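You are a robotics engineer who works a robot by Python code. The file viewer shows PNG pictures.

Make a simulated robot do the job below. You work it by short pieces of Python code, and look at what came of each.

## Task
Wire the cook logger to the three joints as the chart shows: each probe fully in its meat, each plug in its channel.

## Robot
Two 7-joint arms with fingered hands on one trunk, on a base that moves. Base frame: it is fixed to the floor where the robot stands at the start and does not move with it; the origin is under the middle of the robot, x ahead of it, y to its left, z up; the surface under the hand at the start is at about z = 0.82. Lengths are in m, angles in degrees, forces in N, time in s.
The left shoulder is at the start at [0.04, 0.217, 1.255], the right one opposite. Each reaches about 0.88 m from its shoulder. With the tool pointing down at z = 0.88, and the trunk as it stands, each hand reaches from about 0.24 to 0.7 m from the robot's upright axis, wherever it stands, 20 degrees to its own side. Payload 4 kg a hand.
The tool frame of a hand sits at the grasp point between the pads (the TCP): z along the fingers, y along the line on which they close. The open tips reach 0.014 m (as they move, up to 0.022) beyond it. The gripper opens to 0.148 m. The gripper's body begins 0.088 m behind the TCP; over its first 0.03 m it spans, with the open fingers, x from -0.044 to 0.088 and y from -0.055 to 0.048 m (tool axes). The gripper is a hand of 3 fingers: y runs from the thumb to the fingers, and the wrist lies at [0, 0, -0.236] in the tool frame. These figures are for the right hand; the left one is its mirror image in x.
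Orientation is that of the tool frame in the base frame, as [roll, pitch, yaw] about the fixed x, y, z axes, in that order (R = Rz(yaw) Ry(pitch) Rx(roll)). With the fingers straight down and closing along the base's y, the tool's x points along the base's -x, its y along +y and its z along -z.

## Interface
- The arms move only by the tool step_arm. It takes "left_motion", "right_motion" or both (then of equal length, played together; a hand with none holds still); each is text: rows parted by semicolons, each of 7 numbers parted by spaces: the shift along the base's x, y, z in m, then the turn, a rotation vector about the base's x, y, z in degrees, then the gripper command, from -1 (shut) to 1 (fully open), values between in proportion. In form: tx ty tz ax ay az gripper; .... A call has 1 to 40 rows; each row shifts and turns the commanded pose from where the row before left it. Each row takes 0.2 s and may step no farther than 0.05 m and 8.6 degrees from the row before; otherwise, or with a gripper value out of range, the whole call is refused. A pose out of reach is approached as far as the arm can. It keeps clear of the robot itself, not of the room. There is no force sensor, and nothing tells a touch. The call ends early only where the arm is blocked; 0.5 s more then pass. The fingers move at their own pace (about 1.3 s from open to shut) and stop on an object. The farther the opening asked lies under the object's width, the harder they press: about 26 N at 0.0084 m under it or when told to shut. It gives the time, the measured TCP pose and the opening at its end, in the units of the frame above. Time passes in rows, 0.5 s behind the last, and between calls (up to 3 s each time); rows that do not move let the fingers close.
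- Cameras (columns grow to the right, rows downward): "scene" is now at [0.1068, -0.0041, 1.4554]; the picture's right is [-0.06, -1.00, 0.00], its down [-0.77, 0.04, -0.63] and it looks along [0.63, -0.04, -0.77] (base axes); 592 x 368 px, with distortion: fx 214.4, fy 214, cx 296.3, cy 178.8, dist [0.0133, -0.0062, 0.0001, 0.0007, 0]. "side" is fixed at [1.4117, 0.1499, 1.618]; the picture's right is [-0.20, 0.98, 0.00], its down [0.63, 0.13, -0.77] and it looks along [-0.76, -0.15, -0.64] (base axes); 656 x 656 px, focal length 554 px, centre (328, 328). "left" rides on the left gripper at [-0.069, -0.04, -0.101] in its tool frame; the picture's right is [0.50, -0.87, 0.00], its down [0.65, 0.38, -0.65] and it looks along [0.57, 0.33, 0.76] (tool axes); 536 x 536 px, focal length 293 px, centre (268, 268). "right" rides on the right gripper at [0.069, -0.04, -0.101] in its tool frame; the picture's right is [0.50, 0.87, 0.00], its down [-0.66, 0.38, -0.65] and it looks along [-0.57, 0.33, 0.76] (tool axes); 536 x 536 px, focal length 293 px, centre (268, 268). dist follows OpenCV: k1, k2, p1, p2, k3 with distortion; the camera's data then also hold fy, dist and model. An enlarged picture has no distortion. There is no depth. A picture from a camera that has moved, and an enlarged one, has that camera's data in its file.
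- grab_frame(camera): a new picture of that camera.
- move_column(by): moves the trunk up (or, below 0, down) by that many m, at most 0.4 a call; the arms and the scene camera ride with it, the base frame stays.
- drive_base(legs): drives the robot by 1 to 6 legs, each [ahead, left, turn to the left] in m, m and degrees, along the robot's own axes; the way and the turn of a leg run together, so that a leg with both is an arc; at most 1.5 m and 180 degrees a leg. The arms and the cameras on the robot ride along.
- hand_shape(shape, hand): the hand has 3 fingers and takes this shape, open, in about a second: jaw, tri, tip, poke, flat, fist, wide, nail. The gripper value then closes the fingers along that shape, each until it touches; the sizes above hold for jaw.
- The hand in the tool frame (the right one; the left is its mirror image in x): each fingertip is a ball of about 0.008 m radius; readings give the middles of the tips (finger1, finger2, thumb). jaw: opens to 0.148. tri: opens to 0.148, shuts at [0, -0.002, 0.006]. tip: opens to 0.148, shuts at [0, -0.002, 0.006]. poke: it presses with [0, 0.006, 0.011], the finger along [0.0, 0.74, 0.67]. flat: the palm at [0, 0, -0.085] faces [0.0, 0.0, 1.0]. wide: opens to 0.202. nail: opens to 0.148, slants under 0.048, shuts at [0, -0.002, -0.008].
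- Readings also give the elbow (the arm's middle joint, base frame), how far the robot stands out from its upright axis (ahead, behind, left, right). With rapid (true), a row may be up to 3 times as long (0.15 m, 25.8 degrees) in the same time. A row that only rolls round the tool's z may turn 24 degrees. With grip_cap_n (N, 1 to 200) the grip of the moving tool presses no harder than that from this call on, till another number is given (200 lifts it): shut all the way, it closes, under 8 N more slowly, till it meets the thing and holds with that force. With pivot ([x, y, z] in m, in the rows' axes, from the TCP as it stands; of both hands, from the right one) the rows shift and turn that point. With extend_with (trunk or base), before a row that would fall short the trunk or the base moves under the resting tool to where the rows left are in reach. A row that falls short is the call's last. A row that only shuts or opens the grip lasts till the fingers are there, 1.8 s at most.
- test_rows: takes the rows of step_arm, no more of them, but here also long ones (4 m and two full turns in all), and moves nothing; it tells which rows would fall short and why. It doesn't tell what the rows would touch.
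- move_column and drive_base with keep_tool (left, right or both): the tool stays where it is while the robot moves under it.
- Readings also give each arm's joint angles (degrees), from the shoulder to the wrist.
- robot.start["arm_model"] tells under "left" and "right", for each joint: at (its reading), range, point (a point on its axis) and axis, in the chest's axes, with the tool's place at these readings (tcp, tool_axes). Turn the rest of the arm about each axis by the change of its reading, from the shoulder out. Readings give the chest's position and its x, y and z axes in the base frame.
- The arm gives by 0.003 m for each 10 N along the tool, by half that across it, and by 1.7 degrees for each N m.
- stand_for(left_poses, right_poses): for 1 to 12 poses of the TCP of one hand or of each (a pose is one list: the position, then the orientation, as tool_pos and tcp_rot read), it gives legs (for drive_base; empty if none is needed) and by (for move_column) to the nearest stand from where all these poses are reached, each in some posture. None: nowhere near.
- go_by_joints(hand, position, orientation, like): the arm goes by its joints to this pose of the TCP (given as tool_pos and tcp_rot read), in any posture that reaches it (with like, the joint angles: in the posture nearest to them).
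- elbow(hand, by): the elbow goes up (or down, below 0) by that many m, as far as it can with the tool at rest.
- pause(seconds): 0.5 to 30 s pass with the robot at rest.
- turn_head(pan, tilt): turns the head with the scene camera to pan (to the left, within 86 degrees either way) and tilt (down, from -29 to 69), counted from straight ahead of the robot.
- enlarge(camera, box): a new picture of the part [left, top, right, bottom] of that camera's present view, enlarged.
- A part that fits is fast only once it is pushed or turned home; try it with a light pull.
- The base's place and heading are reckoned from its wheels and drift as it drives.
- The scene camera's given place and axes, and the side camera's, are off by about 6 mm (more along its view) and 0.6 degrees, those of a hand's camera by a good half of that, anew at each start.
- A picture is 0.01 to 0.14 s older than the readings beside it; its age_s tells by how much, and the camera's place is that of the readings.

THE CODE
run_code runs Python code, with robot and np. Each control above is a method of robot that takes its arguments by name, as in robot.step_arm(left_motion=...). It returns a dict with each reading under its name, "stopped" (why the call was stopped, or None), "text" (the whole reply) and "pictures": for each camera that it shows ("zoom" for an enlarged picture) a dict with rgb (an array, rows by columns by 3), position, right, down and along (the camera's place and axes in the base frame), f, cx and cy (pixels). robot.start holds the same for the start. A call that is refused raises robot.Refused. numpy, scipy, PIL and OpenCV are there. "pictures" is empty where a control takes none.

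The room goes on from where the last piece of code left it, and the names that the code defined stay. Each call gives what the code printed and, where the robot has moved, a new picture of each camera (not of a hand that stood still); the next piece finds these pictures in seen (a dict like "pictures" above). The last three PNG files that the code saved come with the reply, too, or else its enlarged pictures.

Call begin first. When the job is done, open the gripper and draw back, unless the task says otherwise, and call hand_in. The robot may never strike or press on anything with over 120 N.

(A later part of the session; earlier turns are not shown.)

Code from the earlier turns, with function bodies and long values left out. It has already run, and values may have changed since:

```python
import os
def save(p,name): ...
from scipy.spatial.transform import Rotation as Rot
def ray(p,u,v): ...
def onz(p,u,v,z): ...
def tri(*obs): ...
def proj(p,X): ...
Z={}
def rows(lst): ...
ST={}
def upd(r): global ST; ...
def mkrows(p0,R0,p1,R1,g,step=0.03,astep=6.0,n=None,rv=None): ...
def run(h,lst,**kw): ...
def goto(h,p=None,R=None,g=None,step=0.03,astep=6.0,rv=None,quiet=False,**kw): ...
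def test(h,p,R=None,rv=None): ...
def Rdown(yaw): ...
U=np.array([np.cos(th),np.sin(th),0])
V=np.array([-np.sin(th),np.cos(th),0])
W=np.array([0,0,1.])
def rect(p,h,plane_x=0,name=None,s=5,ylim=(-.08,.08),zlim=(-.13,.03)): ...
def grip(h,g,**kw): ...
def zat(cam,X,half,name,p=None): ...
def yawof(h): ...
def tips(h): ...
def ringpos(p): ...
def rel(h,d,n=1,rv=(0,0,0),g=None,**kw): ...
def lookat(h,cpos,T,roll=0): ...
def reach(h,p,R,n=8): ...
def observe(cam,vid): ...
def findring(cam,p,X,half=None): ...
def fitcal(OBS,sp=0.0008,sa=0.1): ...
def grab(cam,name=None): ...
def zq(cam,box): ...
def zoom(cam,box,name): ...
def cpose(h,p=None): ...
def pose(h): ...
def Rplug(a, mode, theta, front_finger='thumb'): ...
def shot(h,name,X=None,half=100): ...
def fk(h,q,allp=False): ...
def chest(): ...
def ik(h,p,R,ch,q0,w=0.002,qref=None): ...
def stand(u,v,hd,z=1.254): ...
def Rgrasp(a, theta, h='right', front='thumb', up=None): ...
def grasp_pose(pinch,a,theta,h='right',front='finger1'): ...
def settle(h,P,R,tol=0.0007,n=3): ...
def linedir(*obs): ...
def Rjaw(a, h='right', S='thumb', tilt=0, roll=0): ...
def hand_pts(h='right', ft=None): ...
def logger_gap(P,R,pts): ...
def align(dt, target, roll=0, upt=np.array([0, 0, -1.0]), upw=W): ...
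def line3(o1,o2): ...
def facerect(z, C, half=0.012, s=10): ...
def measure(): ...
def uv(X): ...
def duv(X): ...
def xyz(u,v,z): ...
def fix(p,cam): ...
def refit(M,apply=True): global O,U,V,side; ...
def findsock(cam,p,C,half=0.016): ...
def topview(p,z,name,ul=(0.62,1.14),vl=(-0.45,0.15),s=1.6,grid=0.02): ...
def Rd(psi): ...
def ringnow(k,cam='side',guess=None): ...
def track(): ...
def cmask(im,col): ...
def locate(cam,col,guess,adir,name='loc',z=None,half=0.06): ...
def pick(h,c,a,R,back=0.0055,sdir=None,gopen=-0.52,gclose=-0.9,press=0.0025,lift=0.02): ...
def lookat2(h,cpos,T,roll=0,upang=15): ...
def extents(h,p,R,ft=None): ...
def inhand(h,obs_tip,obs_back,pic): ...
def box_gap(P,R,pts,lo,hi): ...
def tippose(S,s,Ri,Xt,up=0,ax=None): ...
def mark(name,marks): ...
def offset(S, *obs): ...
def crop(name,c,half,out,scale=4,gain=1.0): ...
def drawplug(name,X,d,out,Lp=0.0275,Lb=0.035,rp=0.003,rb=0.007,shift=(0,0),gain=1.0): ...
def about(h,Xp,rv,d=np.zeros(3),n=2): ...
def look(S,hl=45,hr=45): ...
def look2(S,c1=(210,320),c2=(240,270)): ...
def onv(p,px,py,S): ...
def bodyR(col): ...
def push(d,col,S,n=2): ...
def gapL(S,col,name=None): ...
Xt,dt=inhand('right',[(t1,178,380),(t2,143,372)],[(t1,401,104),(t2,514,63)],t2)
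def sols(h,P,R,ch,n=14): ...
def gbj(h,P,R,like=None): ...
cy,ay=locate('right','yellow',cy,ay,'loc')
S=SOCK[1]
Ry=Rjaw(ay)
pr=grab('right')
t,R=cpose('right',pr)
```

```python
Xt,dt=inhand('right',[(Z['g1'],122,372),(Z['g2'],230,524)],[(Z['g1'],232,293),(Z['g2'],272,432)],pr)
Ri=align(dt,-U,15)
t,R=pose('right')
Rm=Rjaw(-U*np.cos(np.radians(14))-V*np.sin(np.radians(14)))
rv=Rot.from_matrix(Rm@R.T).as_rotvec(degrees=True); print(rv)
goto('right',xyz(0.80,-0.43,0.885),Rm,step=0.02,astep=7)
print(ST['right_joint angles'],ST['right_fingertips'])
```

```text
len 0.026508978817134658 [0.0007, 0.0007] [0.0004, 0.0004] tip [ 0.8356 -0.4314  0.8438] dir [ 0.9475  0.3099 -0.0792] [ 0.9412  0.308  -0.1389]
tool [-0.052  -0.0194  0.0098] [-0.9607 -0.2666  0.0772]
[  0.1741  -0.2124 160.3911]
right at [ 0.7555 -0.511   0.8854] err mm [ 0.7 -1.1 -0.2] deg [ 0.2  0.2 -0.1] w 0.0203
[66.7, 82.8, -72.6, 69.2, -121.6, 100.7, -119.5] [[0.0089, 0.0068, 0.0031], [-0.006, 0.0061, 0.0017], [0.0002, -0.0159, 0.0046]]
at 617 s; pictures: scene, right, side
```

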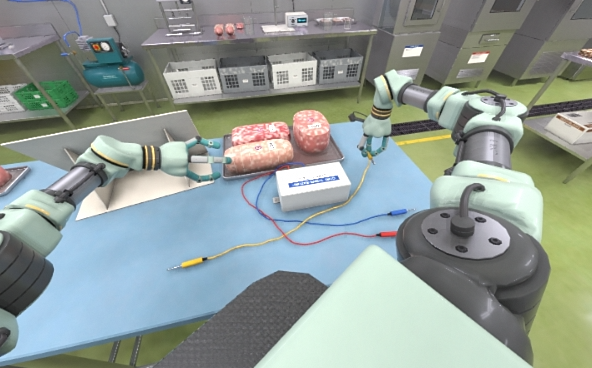

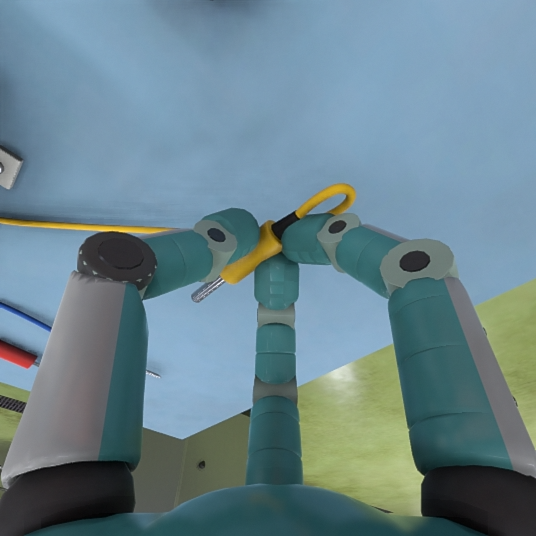

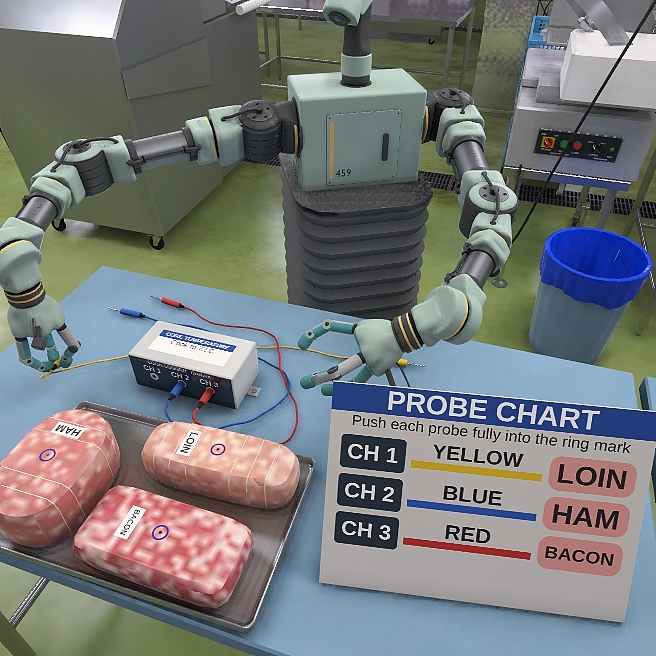

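```python
P=tippose(S,0.015,Ri,Xt,0.025)
print(uv(P))
goto('right',P-V*0.10+W*0.005,Ri,step=0.02,quiet=True)
goto('right',P,Ri,step=0.02)
print(ST['right_joint angles'],ST['right_fingertips'])
look(S)
```

```text
[ 0.834  -0.2494  0.8926]
right at [ 0.8078 -0.3321  0.893 ] err mm [ 1.3  1.4 -0.3] deg [-0.  -0.   0.1] w 0.0208
[80.7, 57.5, -84.7, 68.6, -144.8, 122.5, -107.0] [[0.0089, 0.0068, 0.0031], [-0.006, 0.0061, 0.0017], [-0.0001, -0.015, 0.0035]]
predicted tip - socket mm [18.1  1.5 24.7] [[0.0089, 0.0068, 0.0031], [-0.006, 0.0061, 0.0017], [-0.0001, -0.015, 0.0035]]
at 620 s; pictures: scene, right, side, t1.png, t2.png
```

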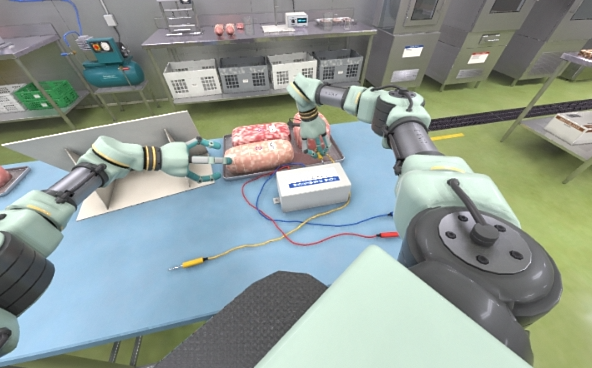

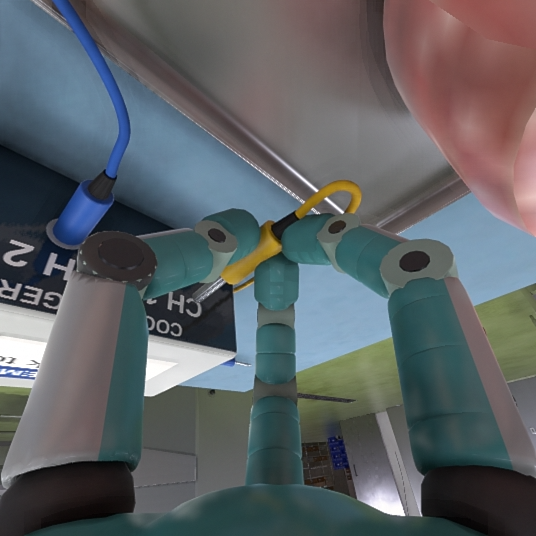

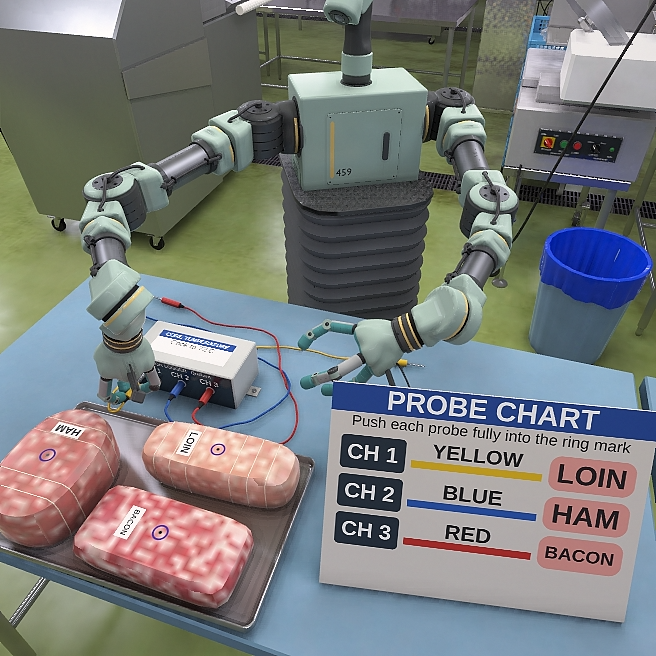

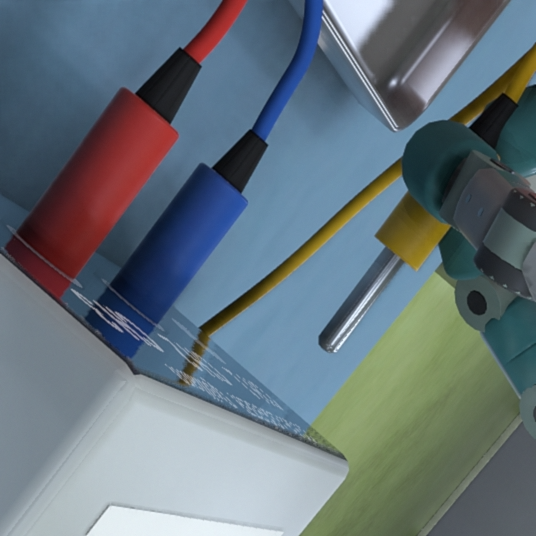

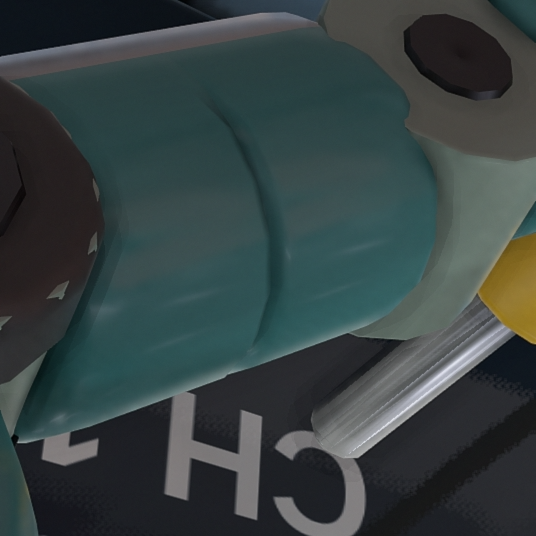

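```python
pr=grab('right')
Xt2,dt2=inhand('right',[(Z['t1'],327,346),(Z['t2'],330,440)],[(Z['t1'],398,254),(Z['t2'],498,314)],pr)
dt=(dt+dt2)/np.linalg.norm(dt+dt2); Ri=align(dt,-U,15)
goto('right',S+U*0.012+W*0.004-Ri@Xt,Ri,step=0.01,quiet=True)
goto('right',S+U*0.007-W*0.0005-Ri@Xt,Ri,step=0.005)
look2(S,c1=(220,320))
```

```text
len 0.028458980726782126 [0.0007, 0.0007] [0.0005, 0.0005] tip [ 0.7769 -0.2485  0.8848] dir [-0.9998 -0.0113  0.0156] [-0.9932 -0.1077 -0.0431]
tool [-0.055  -0.0167  0.0119] [-0.9652 -0.2533  0.0643]
right at [ 0.7971 -0.3331  0.8688] err mm [ 0.5 -0.3  0.5] deg [ 0.3  0.1 -0.1] w 0.0208
predicted tip - socket mm [ 7.6 -0.1  0.2] [[0.0089, 0.0068, 0.0031], [-0.006, 0.0061, 0.0017], [-0.0001, -0.015, 0.0035]]
at 622 s; pictures: scene, right, side, c1.png, c2.png
```

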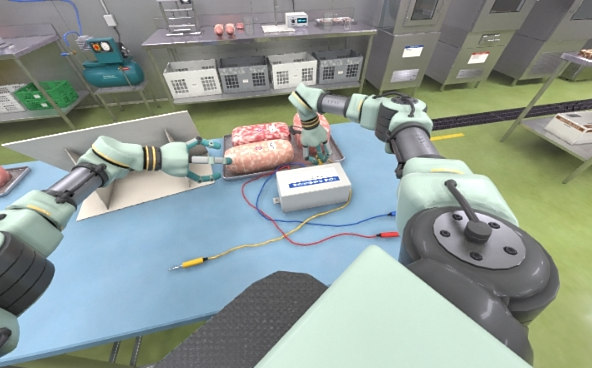

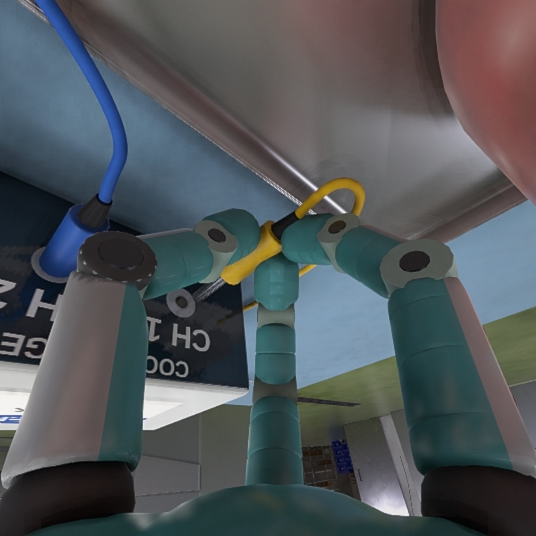

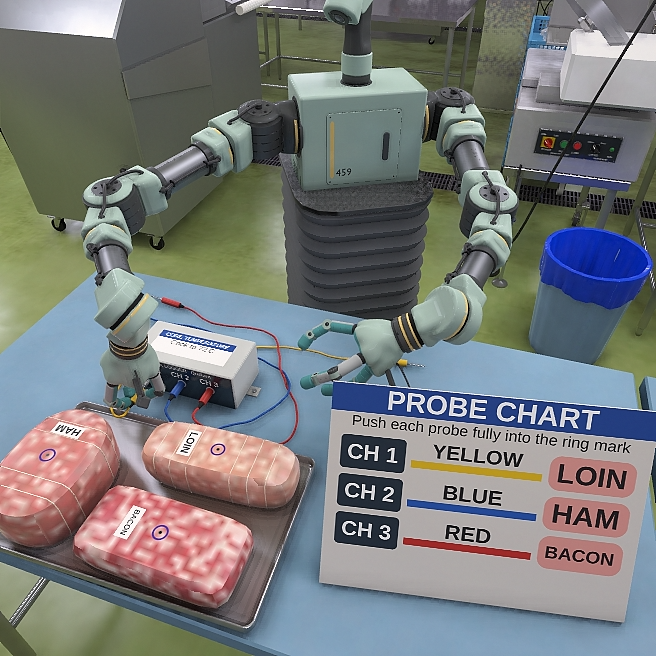

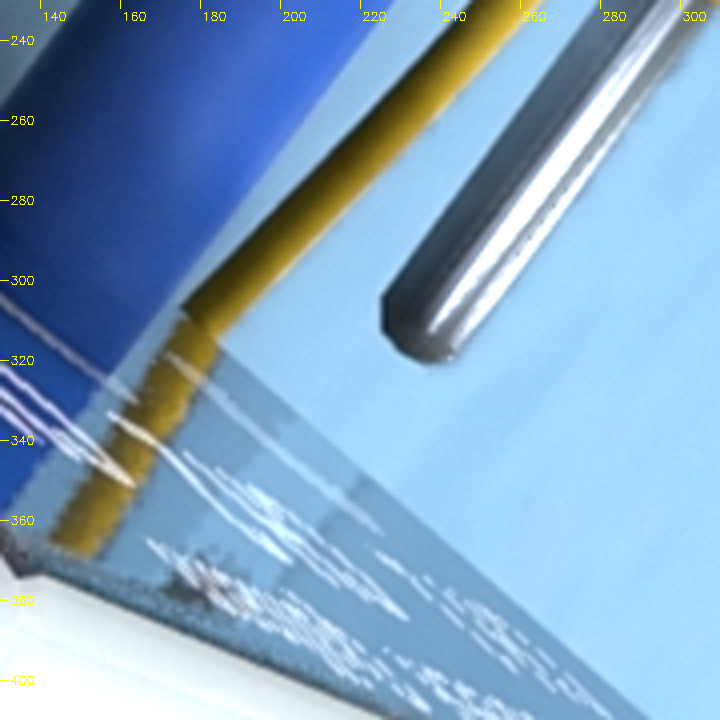

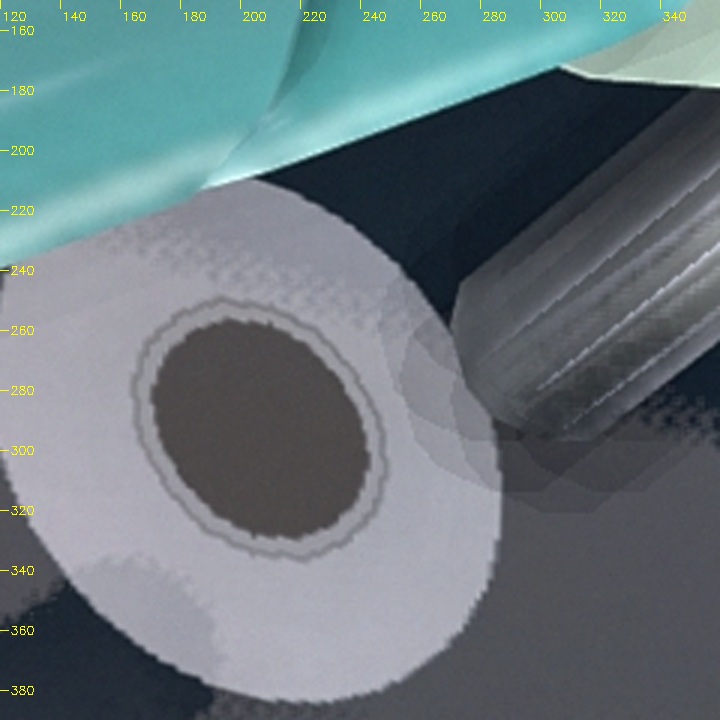

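```python
d=offset(S,(Z['t1'],(233.7,316.2),(198.5,340.5)),(Z['t2'],(287,277),(206.7,293.3)))
BIASL=onv(Z['t1'],198.5,340.5,S)-S; print(duv(BIASL))
rel('right',U*0.003-d,n=2)
look2(S,c1=(220,320))
```

```text
offset mm [10.6 -1.5  2.9] res [-0.02 -0.04 -0.    0.04]
[-0.0049  0.     -0.0024]
predicted tip - socket mm [-0.9  1.5 -3.7] [[0.0089, 0.0068, 0.0031], [-0.006, 0.0061, 0.0017], [-0.0001, -0.015, 0.0035]]
at 623 s; pictures: scene, right, side, c1.png, c2.png
```

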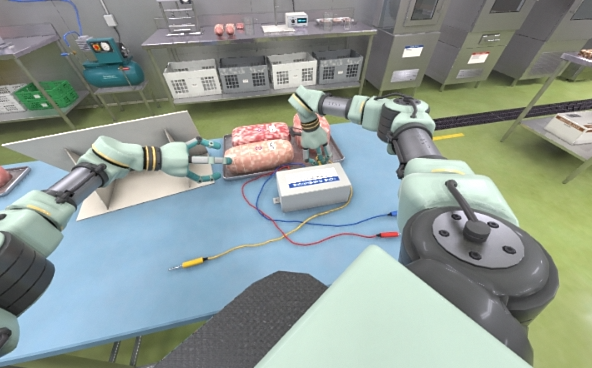

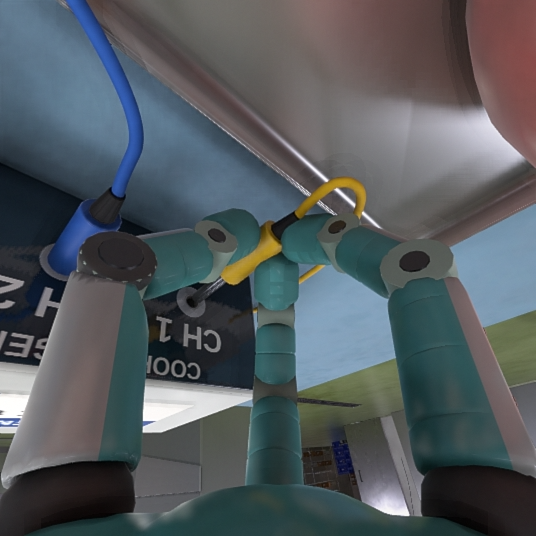

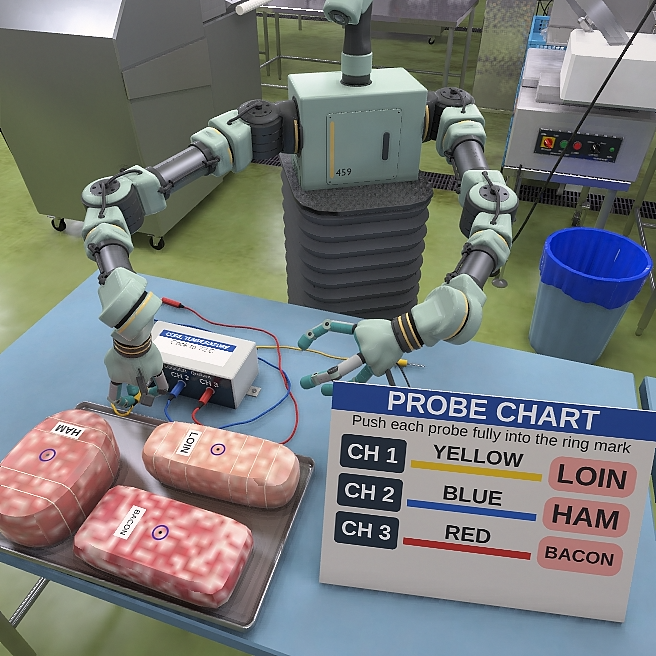

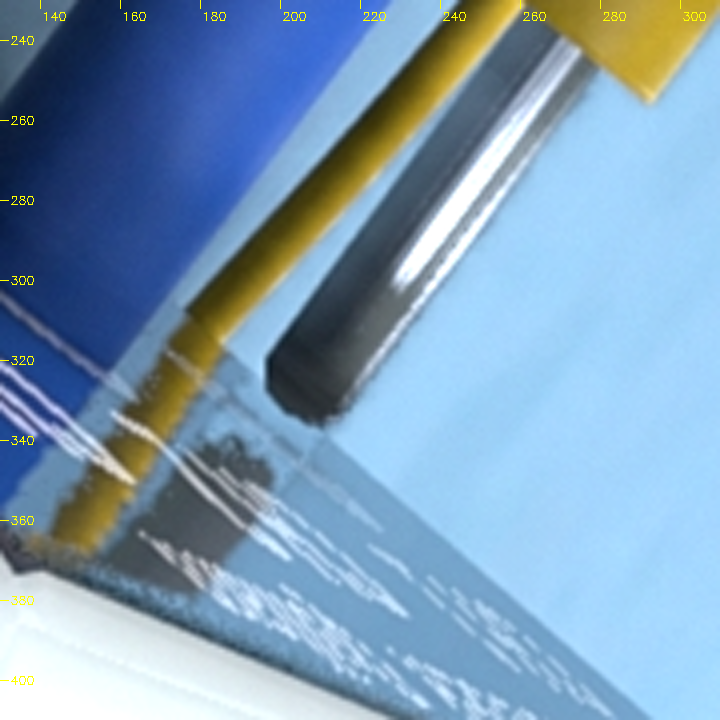

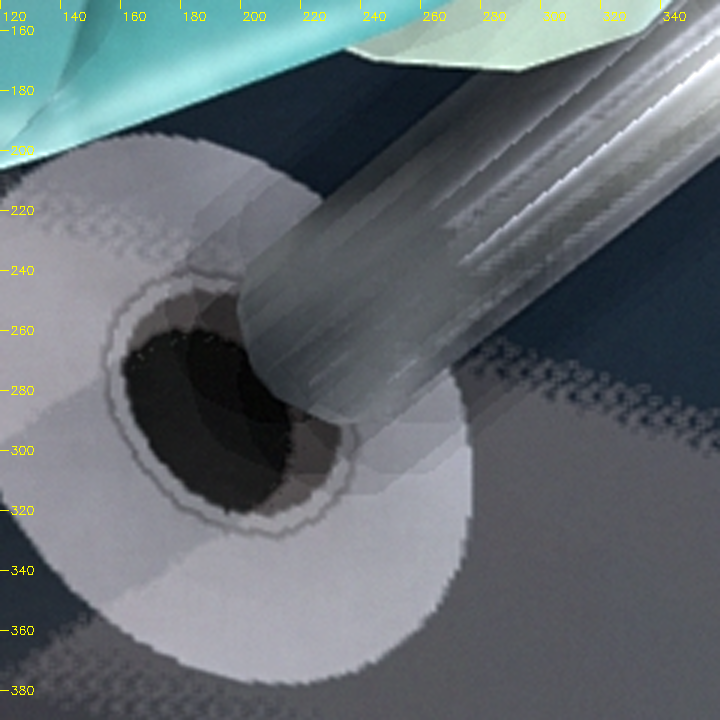

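```python
d=offset(S,(Z['t1'],(130+297/4,230+405/4),(198.5,340.5)),(Z['t2'],(120+288/3,150+362/3),(120+232/3,150+402/3)))
lat=d-U*(d@U)
rel('right',-lat,n=1)
print(gapL(S,'yellow'),bodyR('yellow'))
for i in range(3):
    g=push(-U*0.004,'yellow',S)
```

```text
offset mm [ 2.7 -0.1 -0.2] res [ 0.05  0.11  0.01 -0.13]
(31.5, -0.7) (127, 388, 377, 127)
[-3.3  1.7 -2.5] (27.7, 0.1) (126, 390, 377, 127) [[0.0089, 0.0068, 0.0031], [-0.006, 0.0061, 0.0017], [-0.0001, -0.015, 0.0035]] knuckle gap 17.6
[-9.7  1.  -3.1] (23.4, 0.9) (123, 388, 376, 128) [[0.0089, 0.0068, 0.0031], [-0.006, 0.0061, 0.0017], [-0.0009, -0.0163, 0.0044]] knuckle gap 11.6
[-10.5   1.6  -3.3] (20.4, 0.5) (124, 389, 376, 127) [[0.0089, 0.0068, 0.0031], [-0.006, 0.0061, 0.0017], [-0.0009, -0.0163, 0.0044]] knuckle gap 10.8
at 626 s; pictures: scene, right, side, t1.png
```

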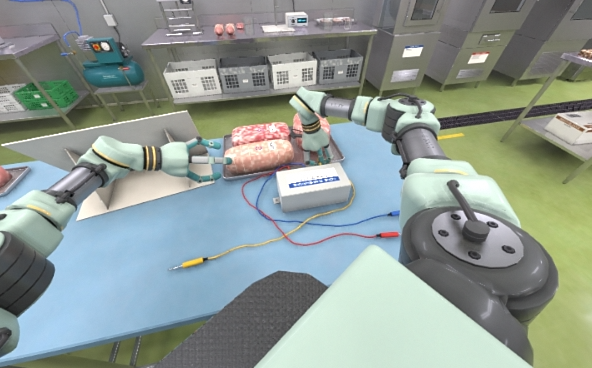

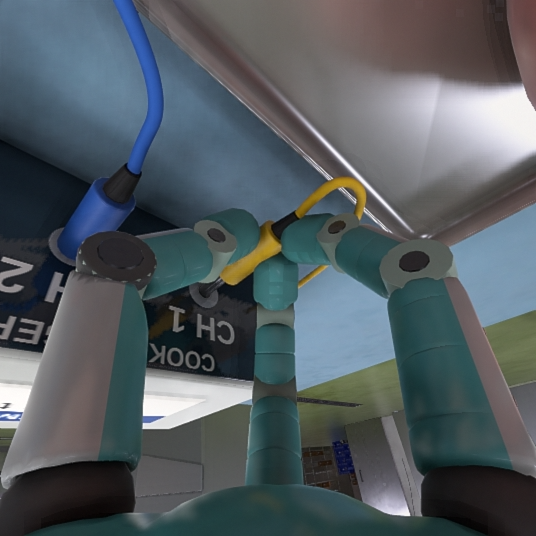

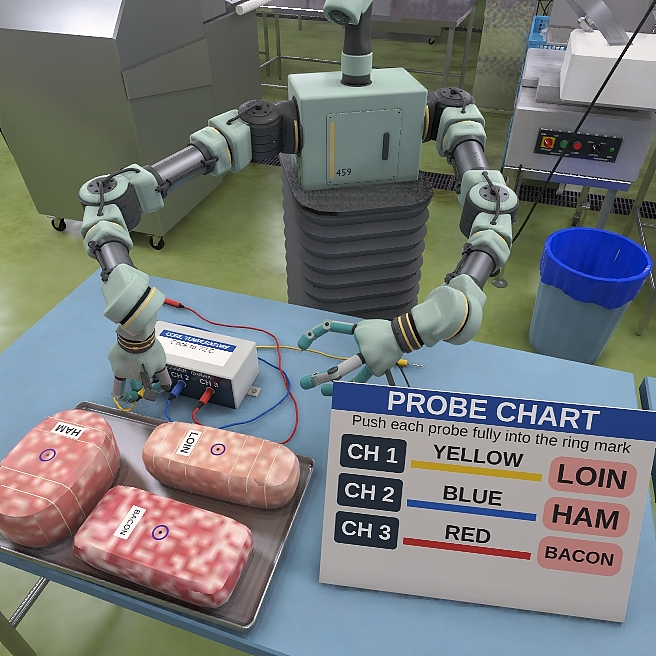

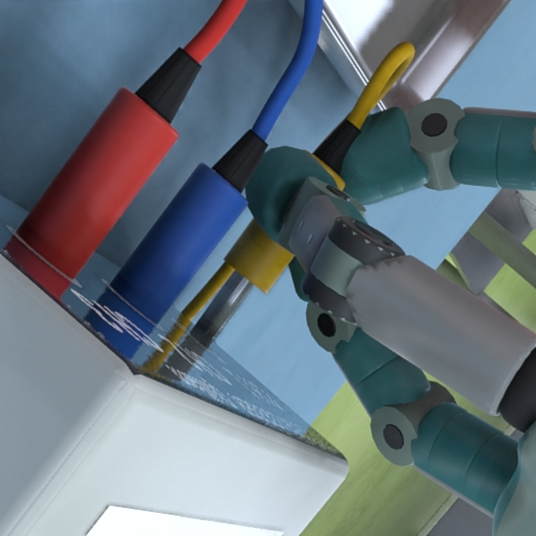

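```python
g=push(-U*0.005,'yellow',S)
about('right',S+U*0.040,V*10,n=5); print(gapL(S,'yellow'),bodyR('yellow'))
g=push(-U*0.006,'yellow',S)
about('right',S+U*0.034,V*9,d=W*0.001,n=5); print(gapL(S,'yellow','t1'),bodyR('yellow'))
```

```text
[-15.5   1.1  -3.6] (16.3, 1.3) (122, 389, 371, 127) [[0.0089, 0.0068, 0.0031], [-0.0072, 0.0049, 0.0027], [-0.0009, -0.0163, 0.0044]] knuckle gap 5.9
(14.7, 1.2) (125, 359, 359, 127)
[-17.5   1.2   6.9] (12.8, 1.6) (127, 359, 363, 126) [[0.0079, 0.0061, 0.0017], [-0.008, 0.0045, 0.0027], [-0.0009, -0.0163, 0.0044]] knuckle gap 12.8
(12.2, 1.3) (267, 276, 367, 117)
at 631 s; pictures: scene, right, side, t1.png
```

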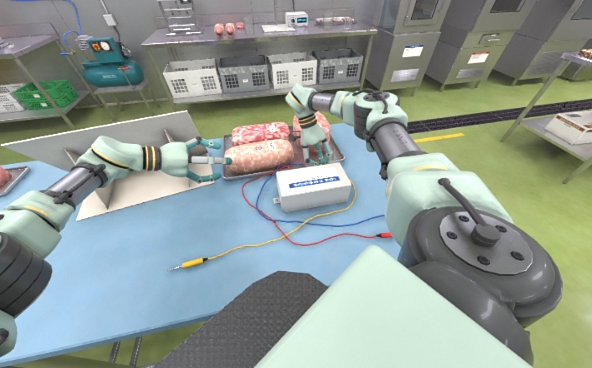

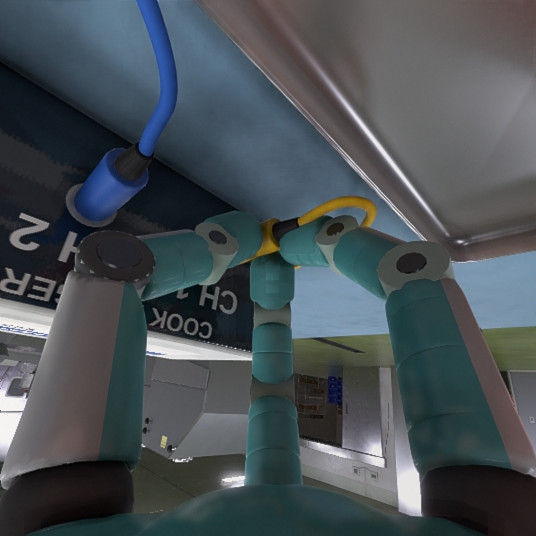

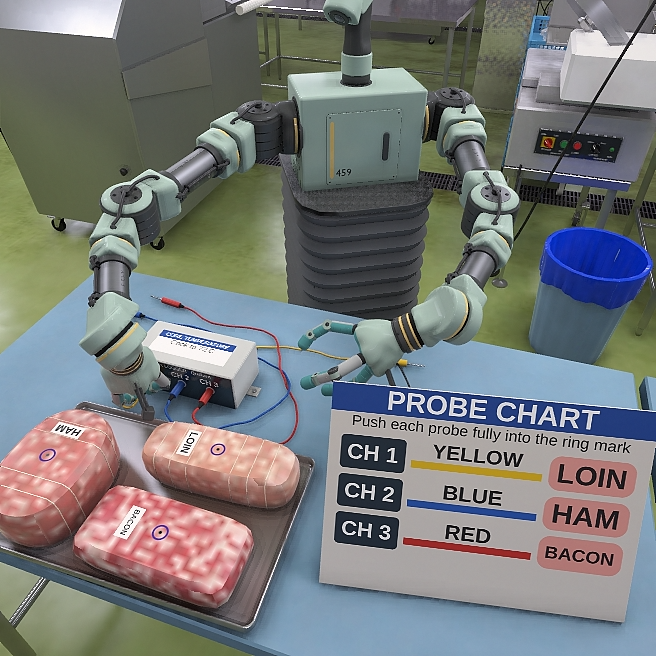

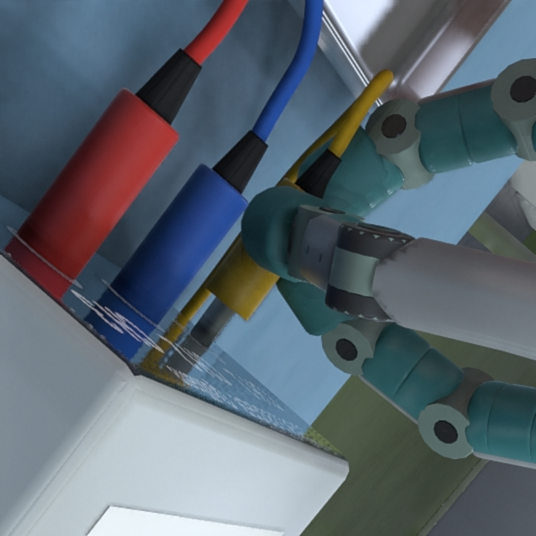

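```python
for i in range(5):
    g=push(-U*0.003,'yellow',S)
    if g is None or g[0]<0.8: break
```

```text
[-17.1   0.8  17.1] (11.3, 1.8) (291, 267, 374, 114) [[0.0088, 0.0065, 0.0036], [-0.0076, 0.0046, 0.003], [-0.0003, -0.0127, 0.0021]] knuckle gap 19.8
[-21.3   0.2  17.4] (8.2, 2.7) (289, 268, 375, 114) [[0.0087, 0.008, 0.0033], [-0.0076, 0.0046, 0.003], [-0.0003, -0.0127, 0.0021]] knuckle gap 15.7
[-23.4   0.7  15.9] (8.8, 3.0) (291, 268, 376, 114) [[0.0087, 0.008, 0.0033], [-0.0076, 0.0046, 0.003], [-0.0003, -0.0127, 0.0021]] knuckle gap 13.5
[-26.1  -0.8  17.2] None (290, 268, 376, 114) [[0.0087, 0.008, 0.0033], [-0.0076, 0.0046, 0.003], [-0.0003, -0.0127, 0.0021]] knuckle gap 10.9
at 635 s; pictures: scene, right, side, t1.png
```

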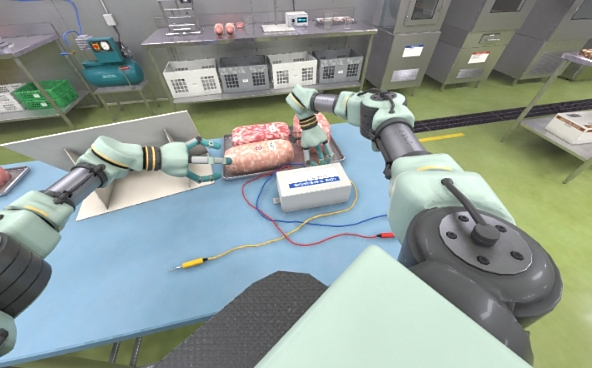

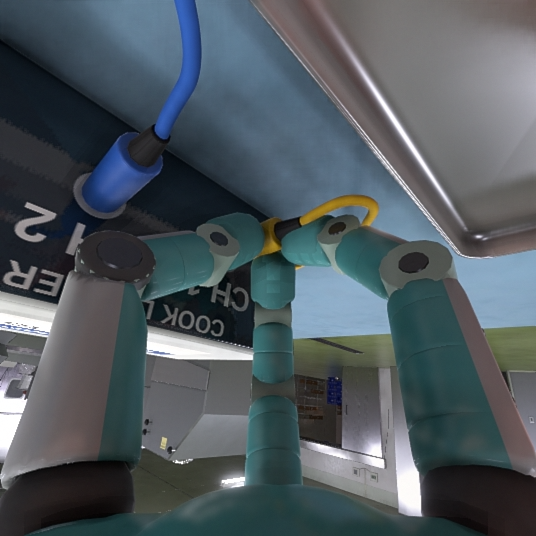

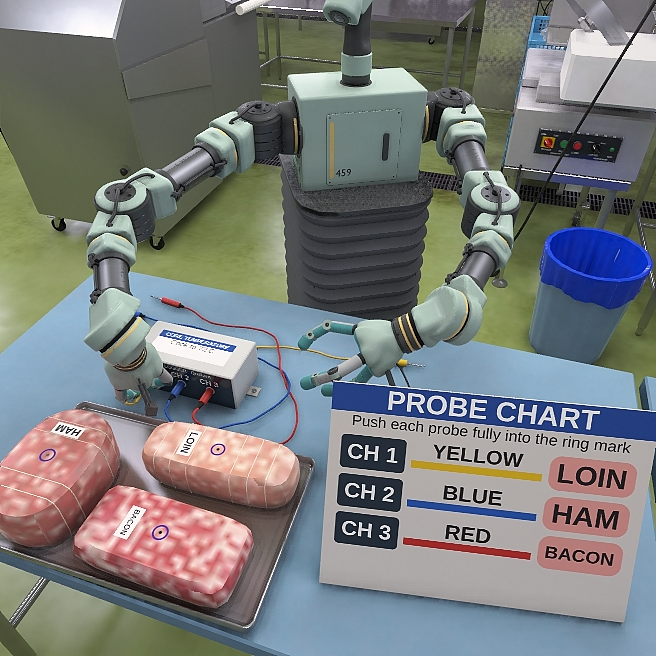

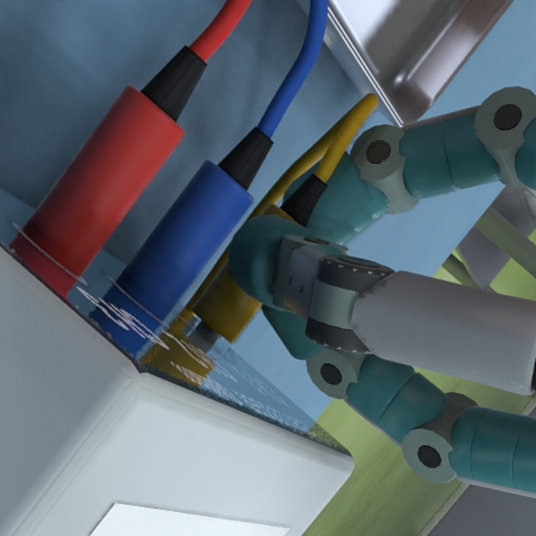

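```python
g=push(-U*0.003,'yellow',S); crop('t1',(200,320),70,'c1',scale=4,gain=1.8)
g=push(-U*0.003,'yellow',S); crop('t1',(200,320),70,'c2',scale=4,gain=1.8); os.remove('t1.png')
```

```text
[-29.    1.   16.9] None (287, 268, 376, 113) [[0.0087, 0.008, 0.0033], [-0.0076, 0.0046, 0.003], [0.0002, -0.0132, 0.002]] knuckle gap 8.0
[-30.5   0.4  18.9] None (306, 269, 393, 114) [[0.008, 0.0096, 0.0034], [-0.0053, 0.0068, 0.002], [-0.0002, -0.0117, 0.002]] knuckle gap 8.6
at 637 s; pictures: scene, right, side, c1.png, c2.png
```

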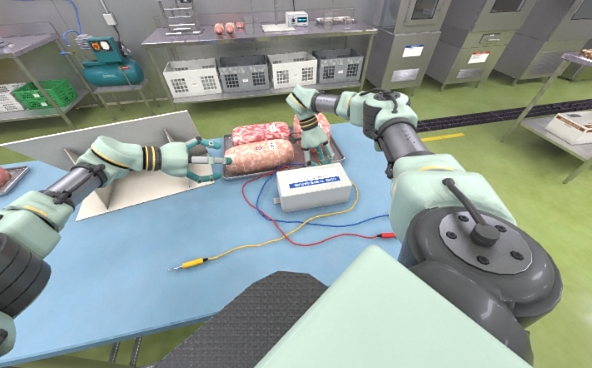

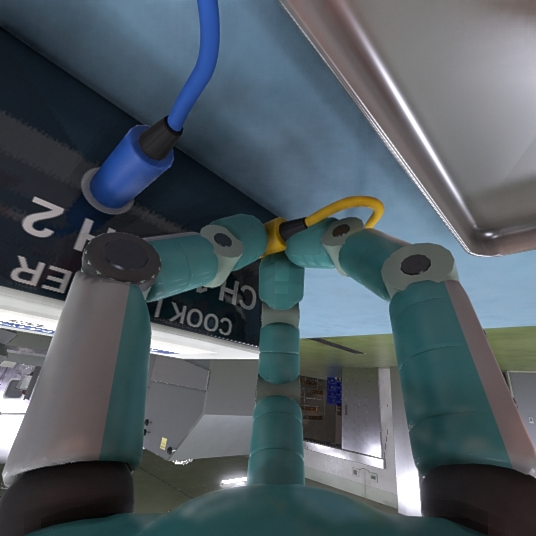

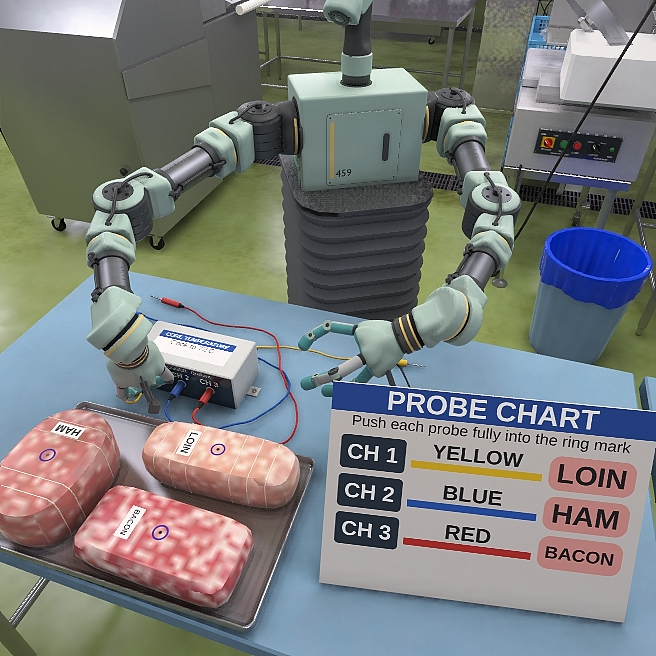

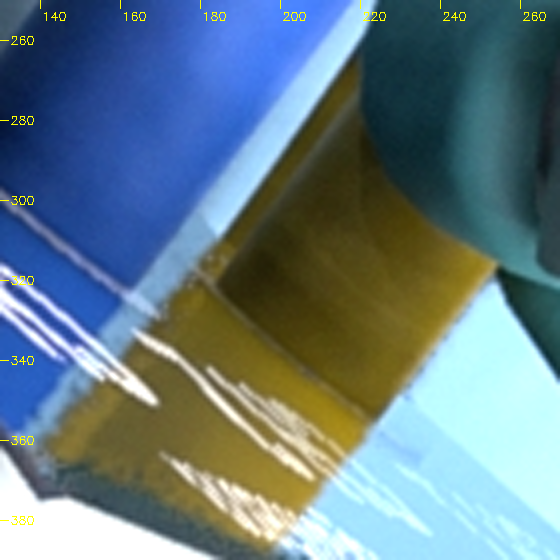

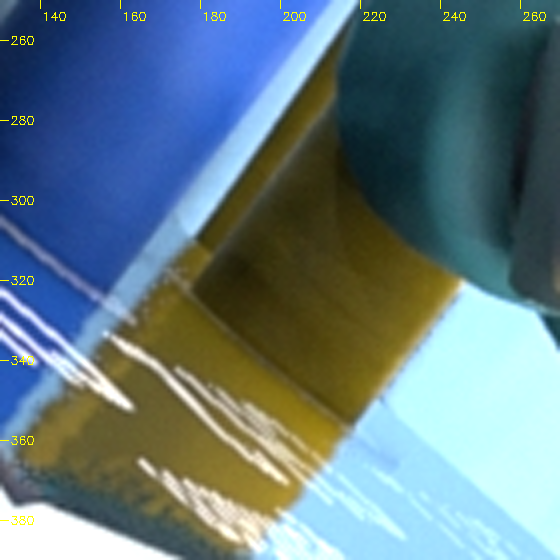

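```python
rel('right',U*0.007,n=2)
grip('right',-0.9,grip_cap_n=4)
rel('right',U*0.005,n=2)
zat('left',S+U*0.02,45,'t1'); crop('t1',(200,320),70,'c1',scale=4,gain=1.8); os.remove('t1.png')
print(ST['right_fingertips'])
grip('right',-0.58,grip_cap_n=200)
rel('right',W*0.012,n=2)
zat('left',S+U*0.02,45,'t1')
```

```text
right w 0.0204 [[0.0088, 0.01, 0.0039], [-0.0074, 0.0068, 0.0021], [-0.0006, -0.0136, 0.0031]]
[[0.0088, 0.01, 0.0039], [-0.0104, 0.0052, 0.0029], [-0.0006, -0.0151, 0.0039]]
right w 0.0319 [[0.0197, 0.0116, 0.005], [-0.0194, 0.0106, 0.0051], [-0.0003, -0.0242, 0.0061]]
at 641 s; pictures: scene, right, side, c1.png, t1.png
```

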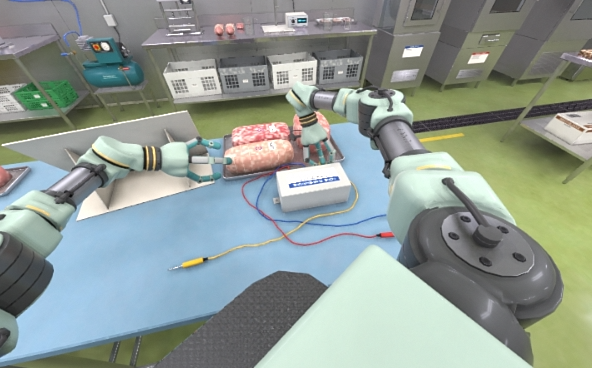

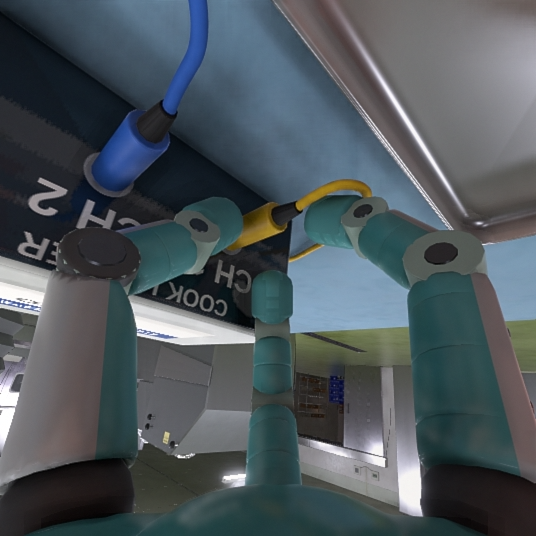

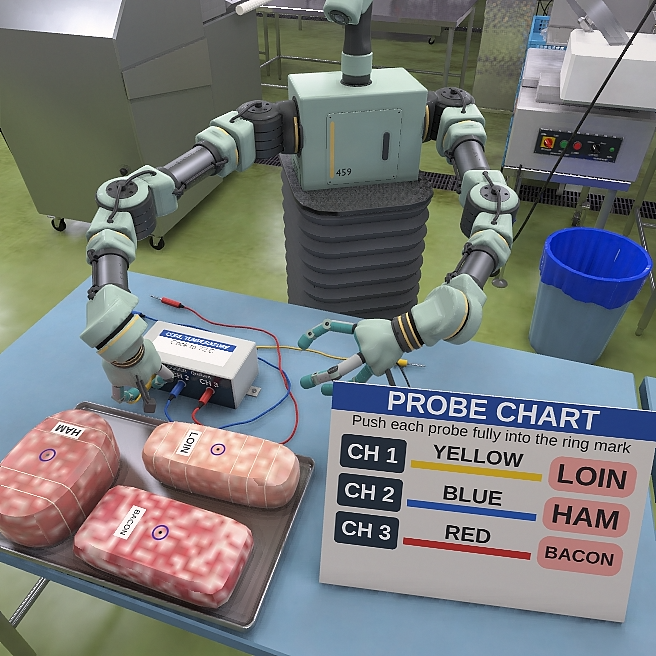

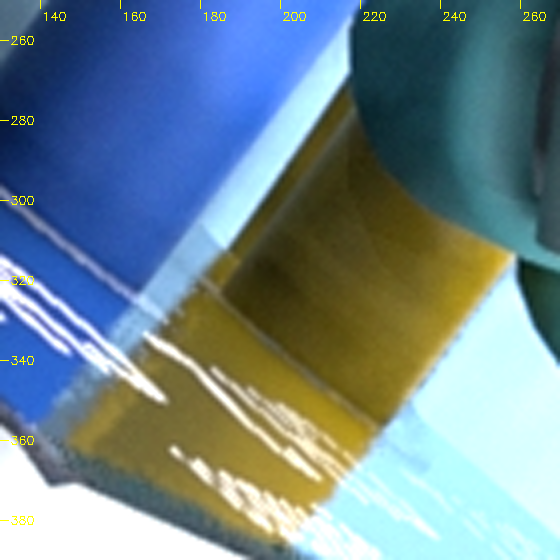

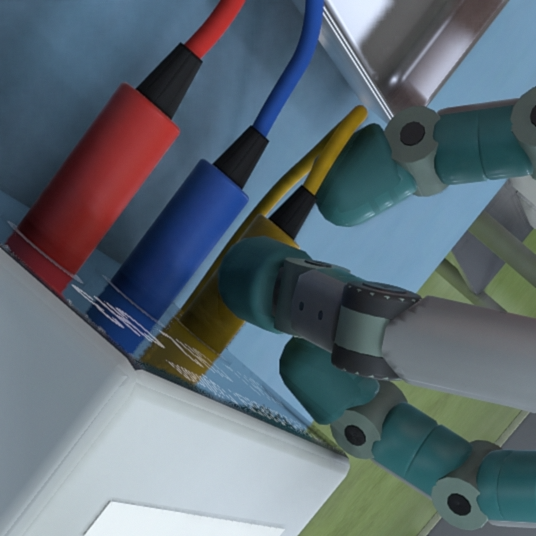

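```python
rel('right',W*0.03,n=2); rel('right',W*0.07,n=3)
zat('left',S+U*0.02,45,'t1')
goto('right',xyz(0.76,-0.42,1.02),Rjaw(-U))
print(track())
zat('side',xyz(0.80,-0.16,0.85),110,'s1')
p=grab('side'); topview(p,0.84,'tv',ul=(0.42,1.14),vl=(-0.62,0.25),s=1.1,grid=0.04)
```

```text
right at [ 0.7139 -0.4951  1.0209] err mm [-2.1  0.9  0.3] deg [0.  0.2 0.1] w 0.031
{'loin': [42.7, 4.8], 'ham': [45.5, 7.4], 'bacon': [40.9, 8.4]}
at 645 s; pictures: scene, right, side, t1.png, s1.png, tv.png
```

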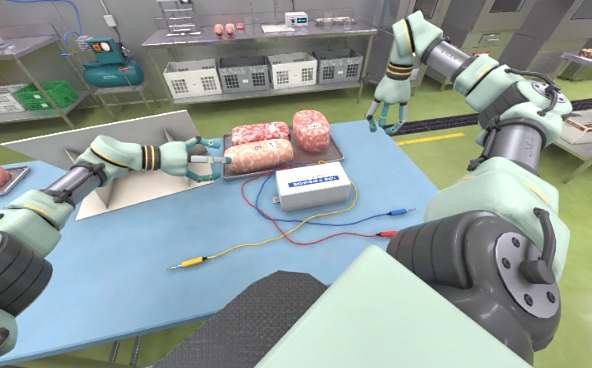

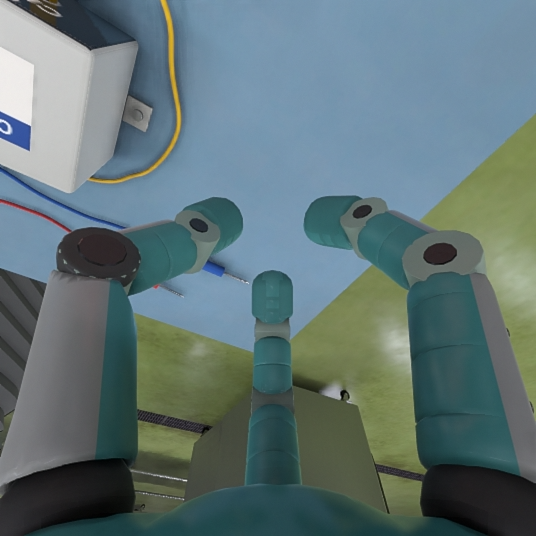

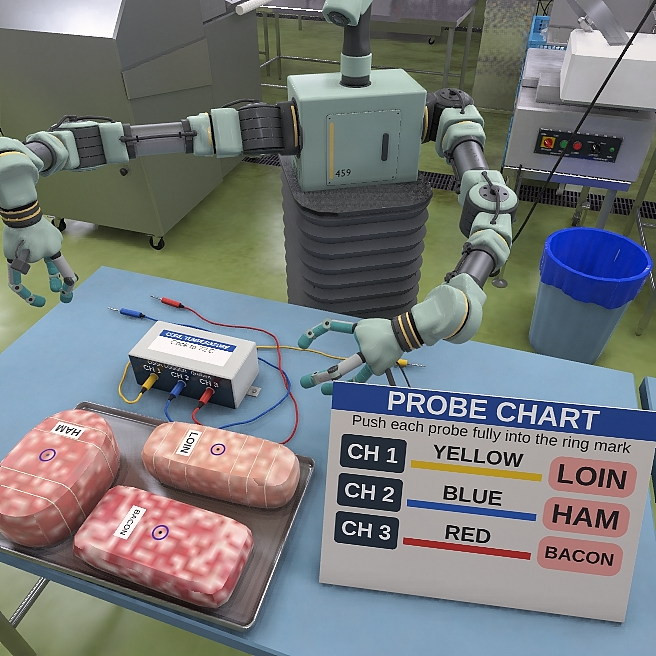

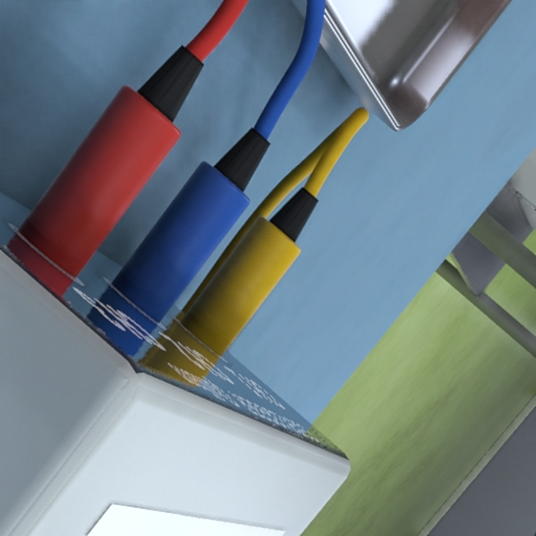

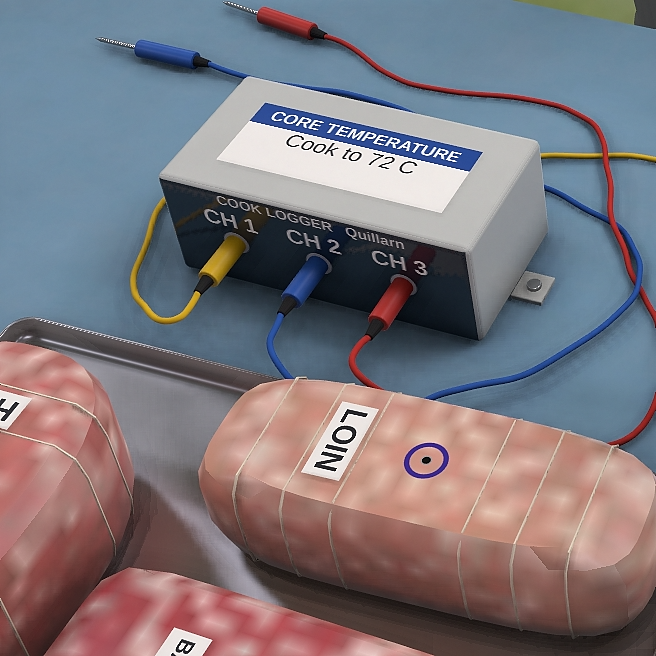

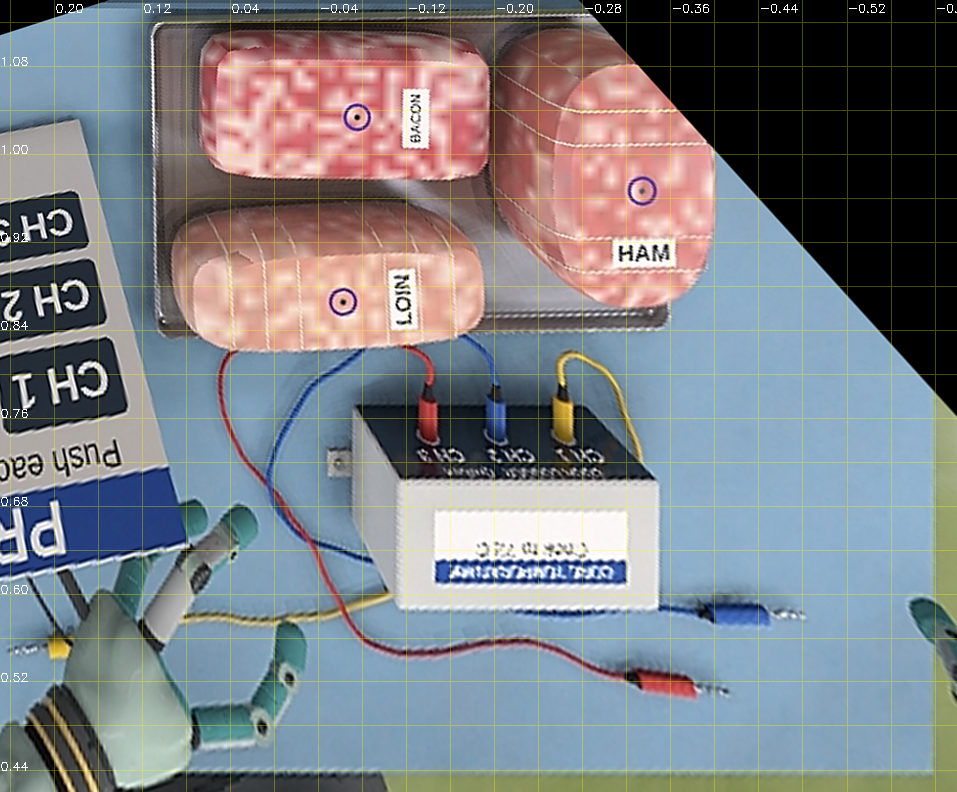

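```python
az=lambda d:U*np.cos(np.radians(d))+V*np.sin(np.radians(d))
Rt=Rjaw(az(30))
goto('right',xyz(0.80,-0.40,1.0),Rjaw(az(105)),g=0.0,quiet=True)
goto('right',xyz(0.86,-0.305,0.96),Rt,g=0.0)
print(ST['right_joint angles'])
p=grab('right'); topview(p,0.841,'tv',ul=(0.76,0.96),vl=(-0.40,-0.16),s=4,grid=0.01)
```

```text
right at [ 0.8286 -0.39    0.9617] err mm [1.6 1.5 1.1] deg [-0.4  0.8 -0.1] w 0.0733
[91.7, 66.2, -87.8, 61.9, -129.9, 115.4, 47.0]
at 651 s; pictures: scene, right, side, tv.png
```

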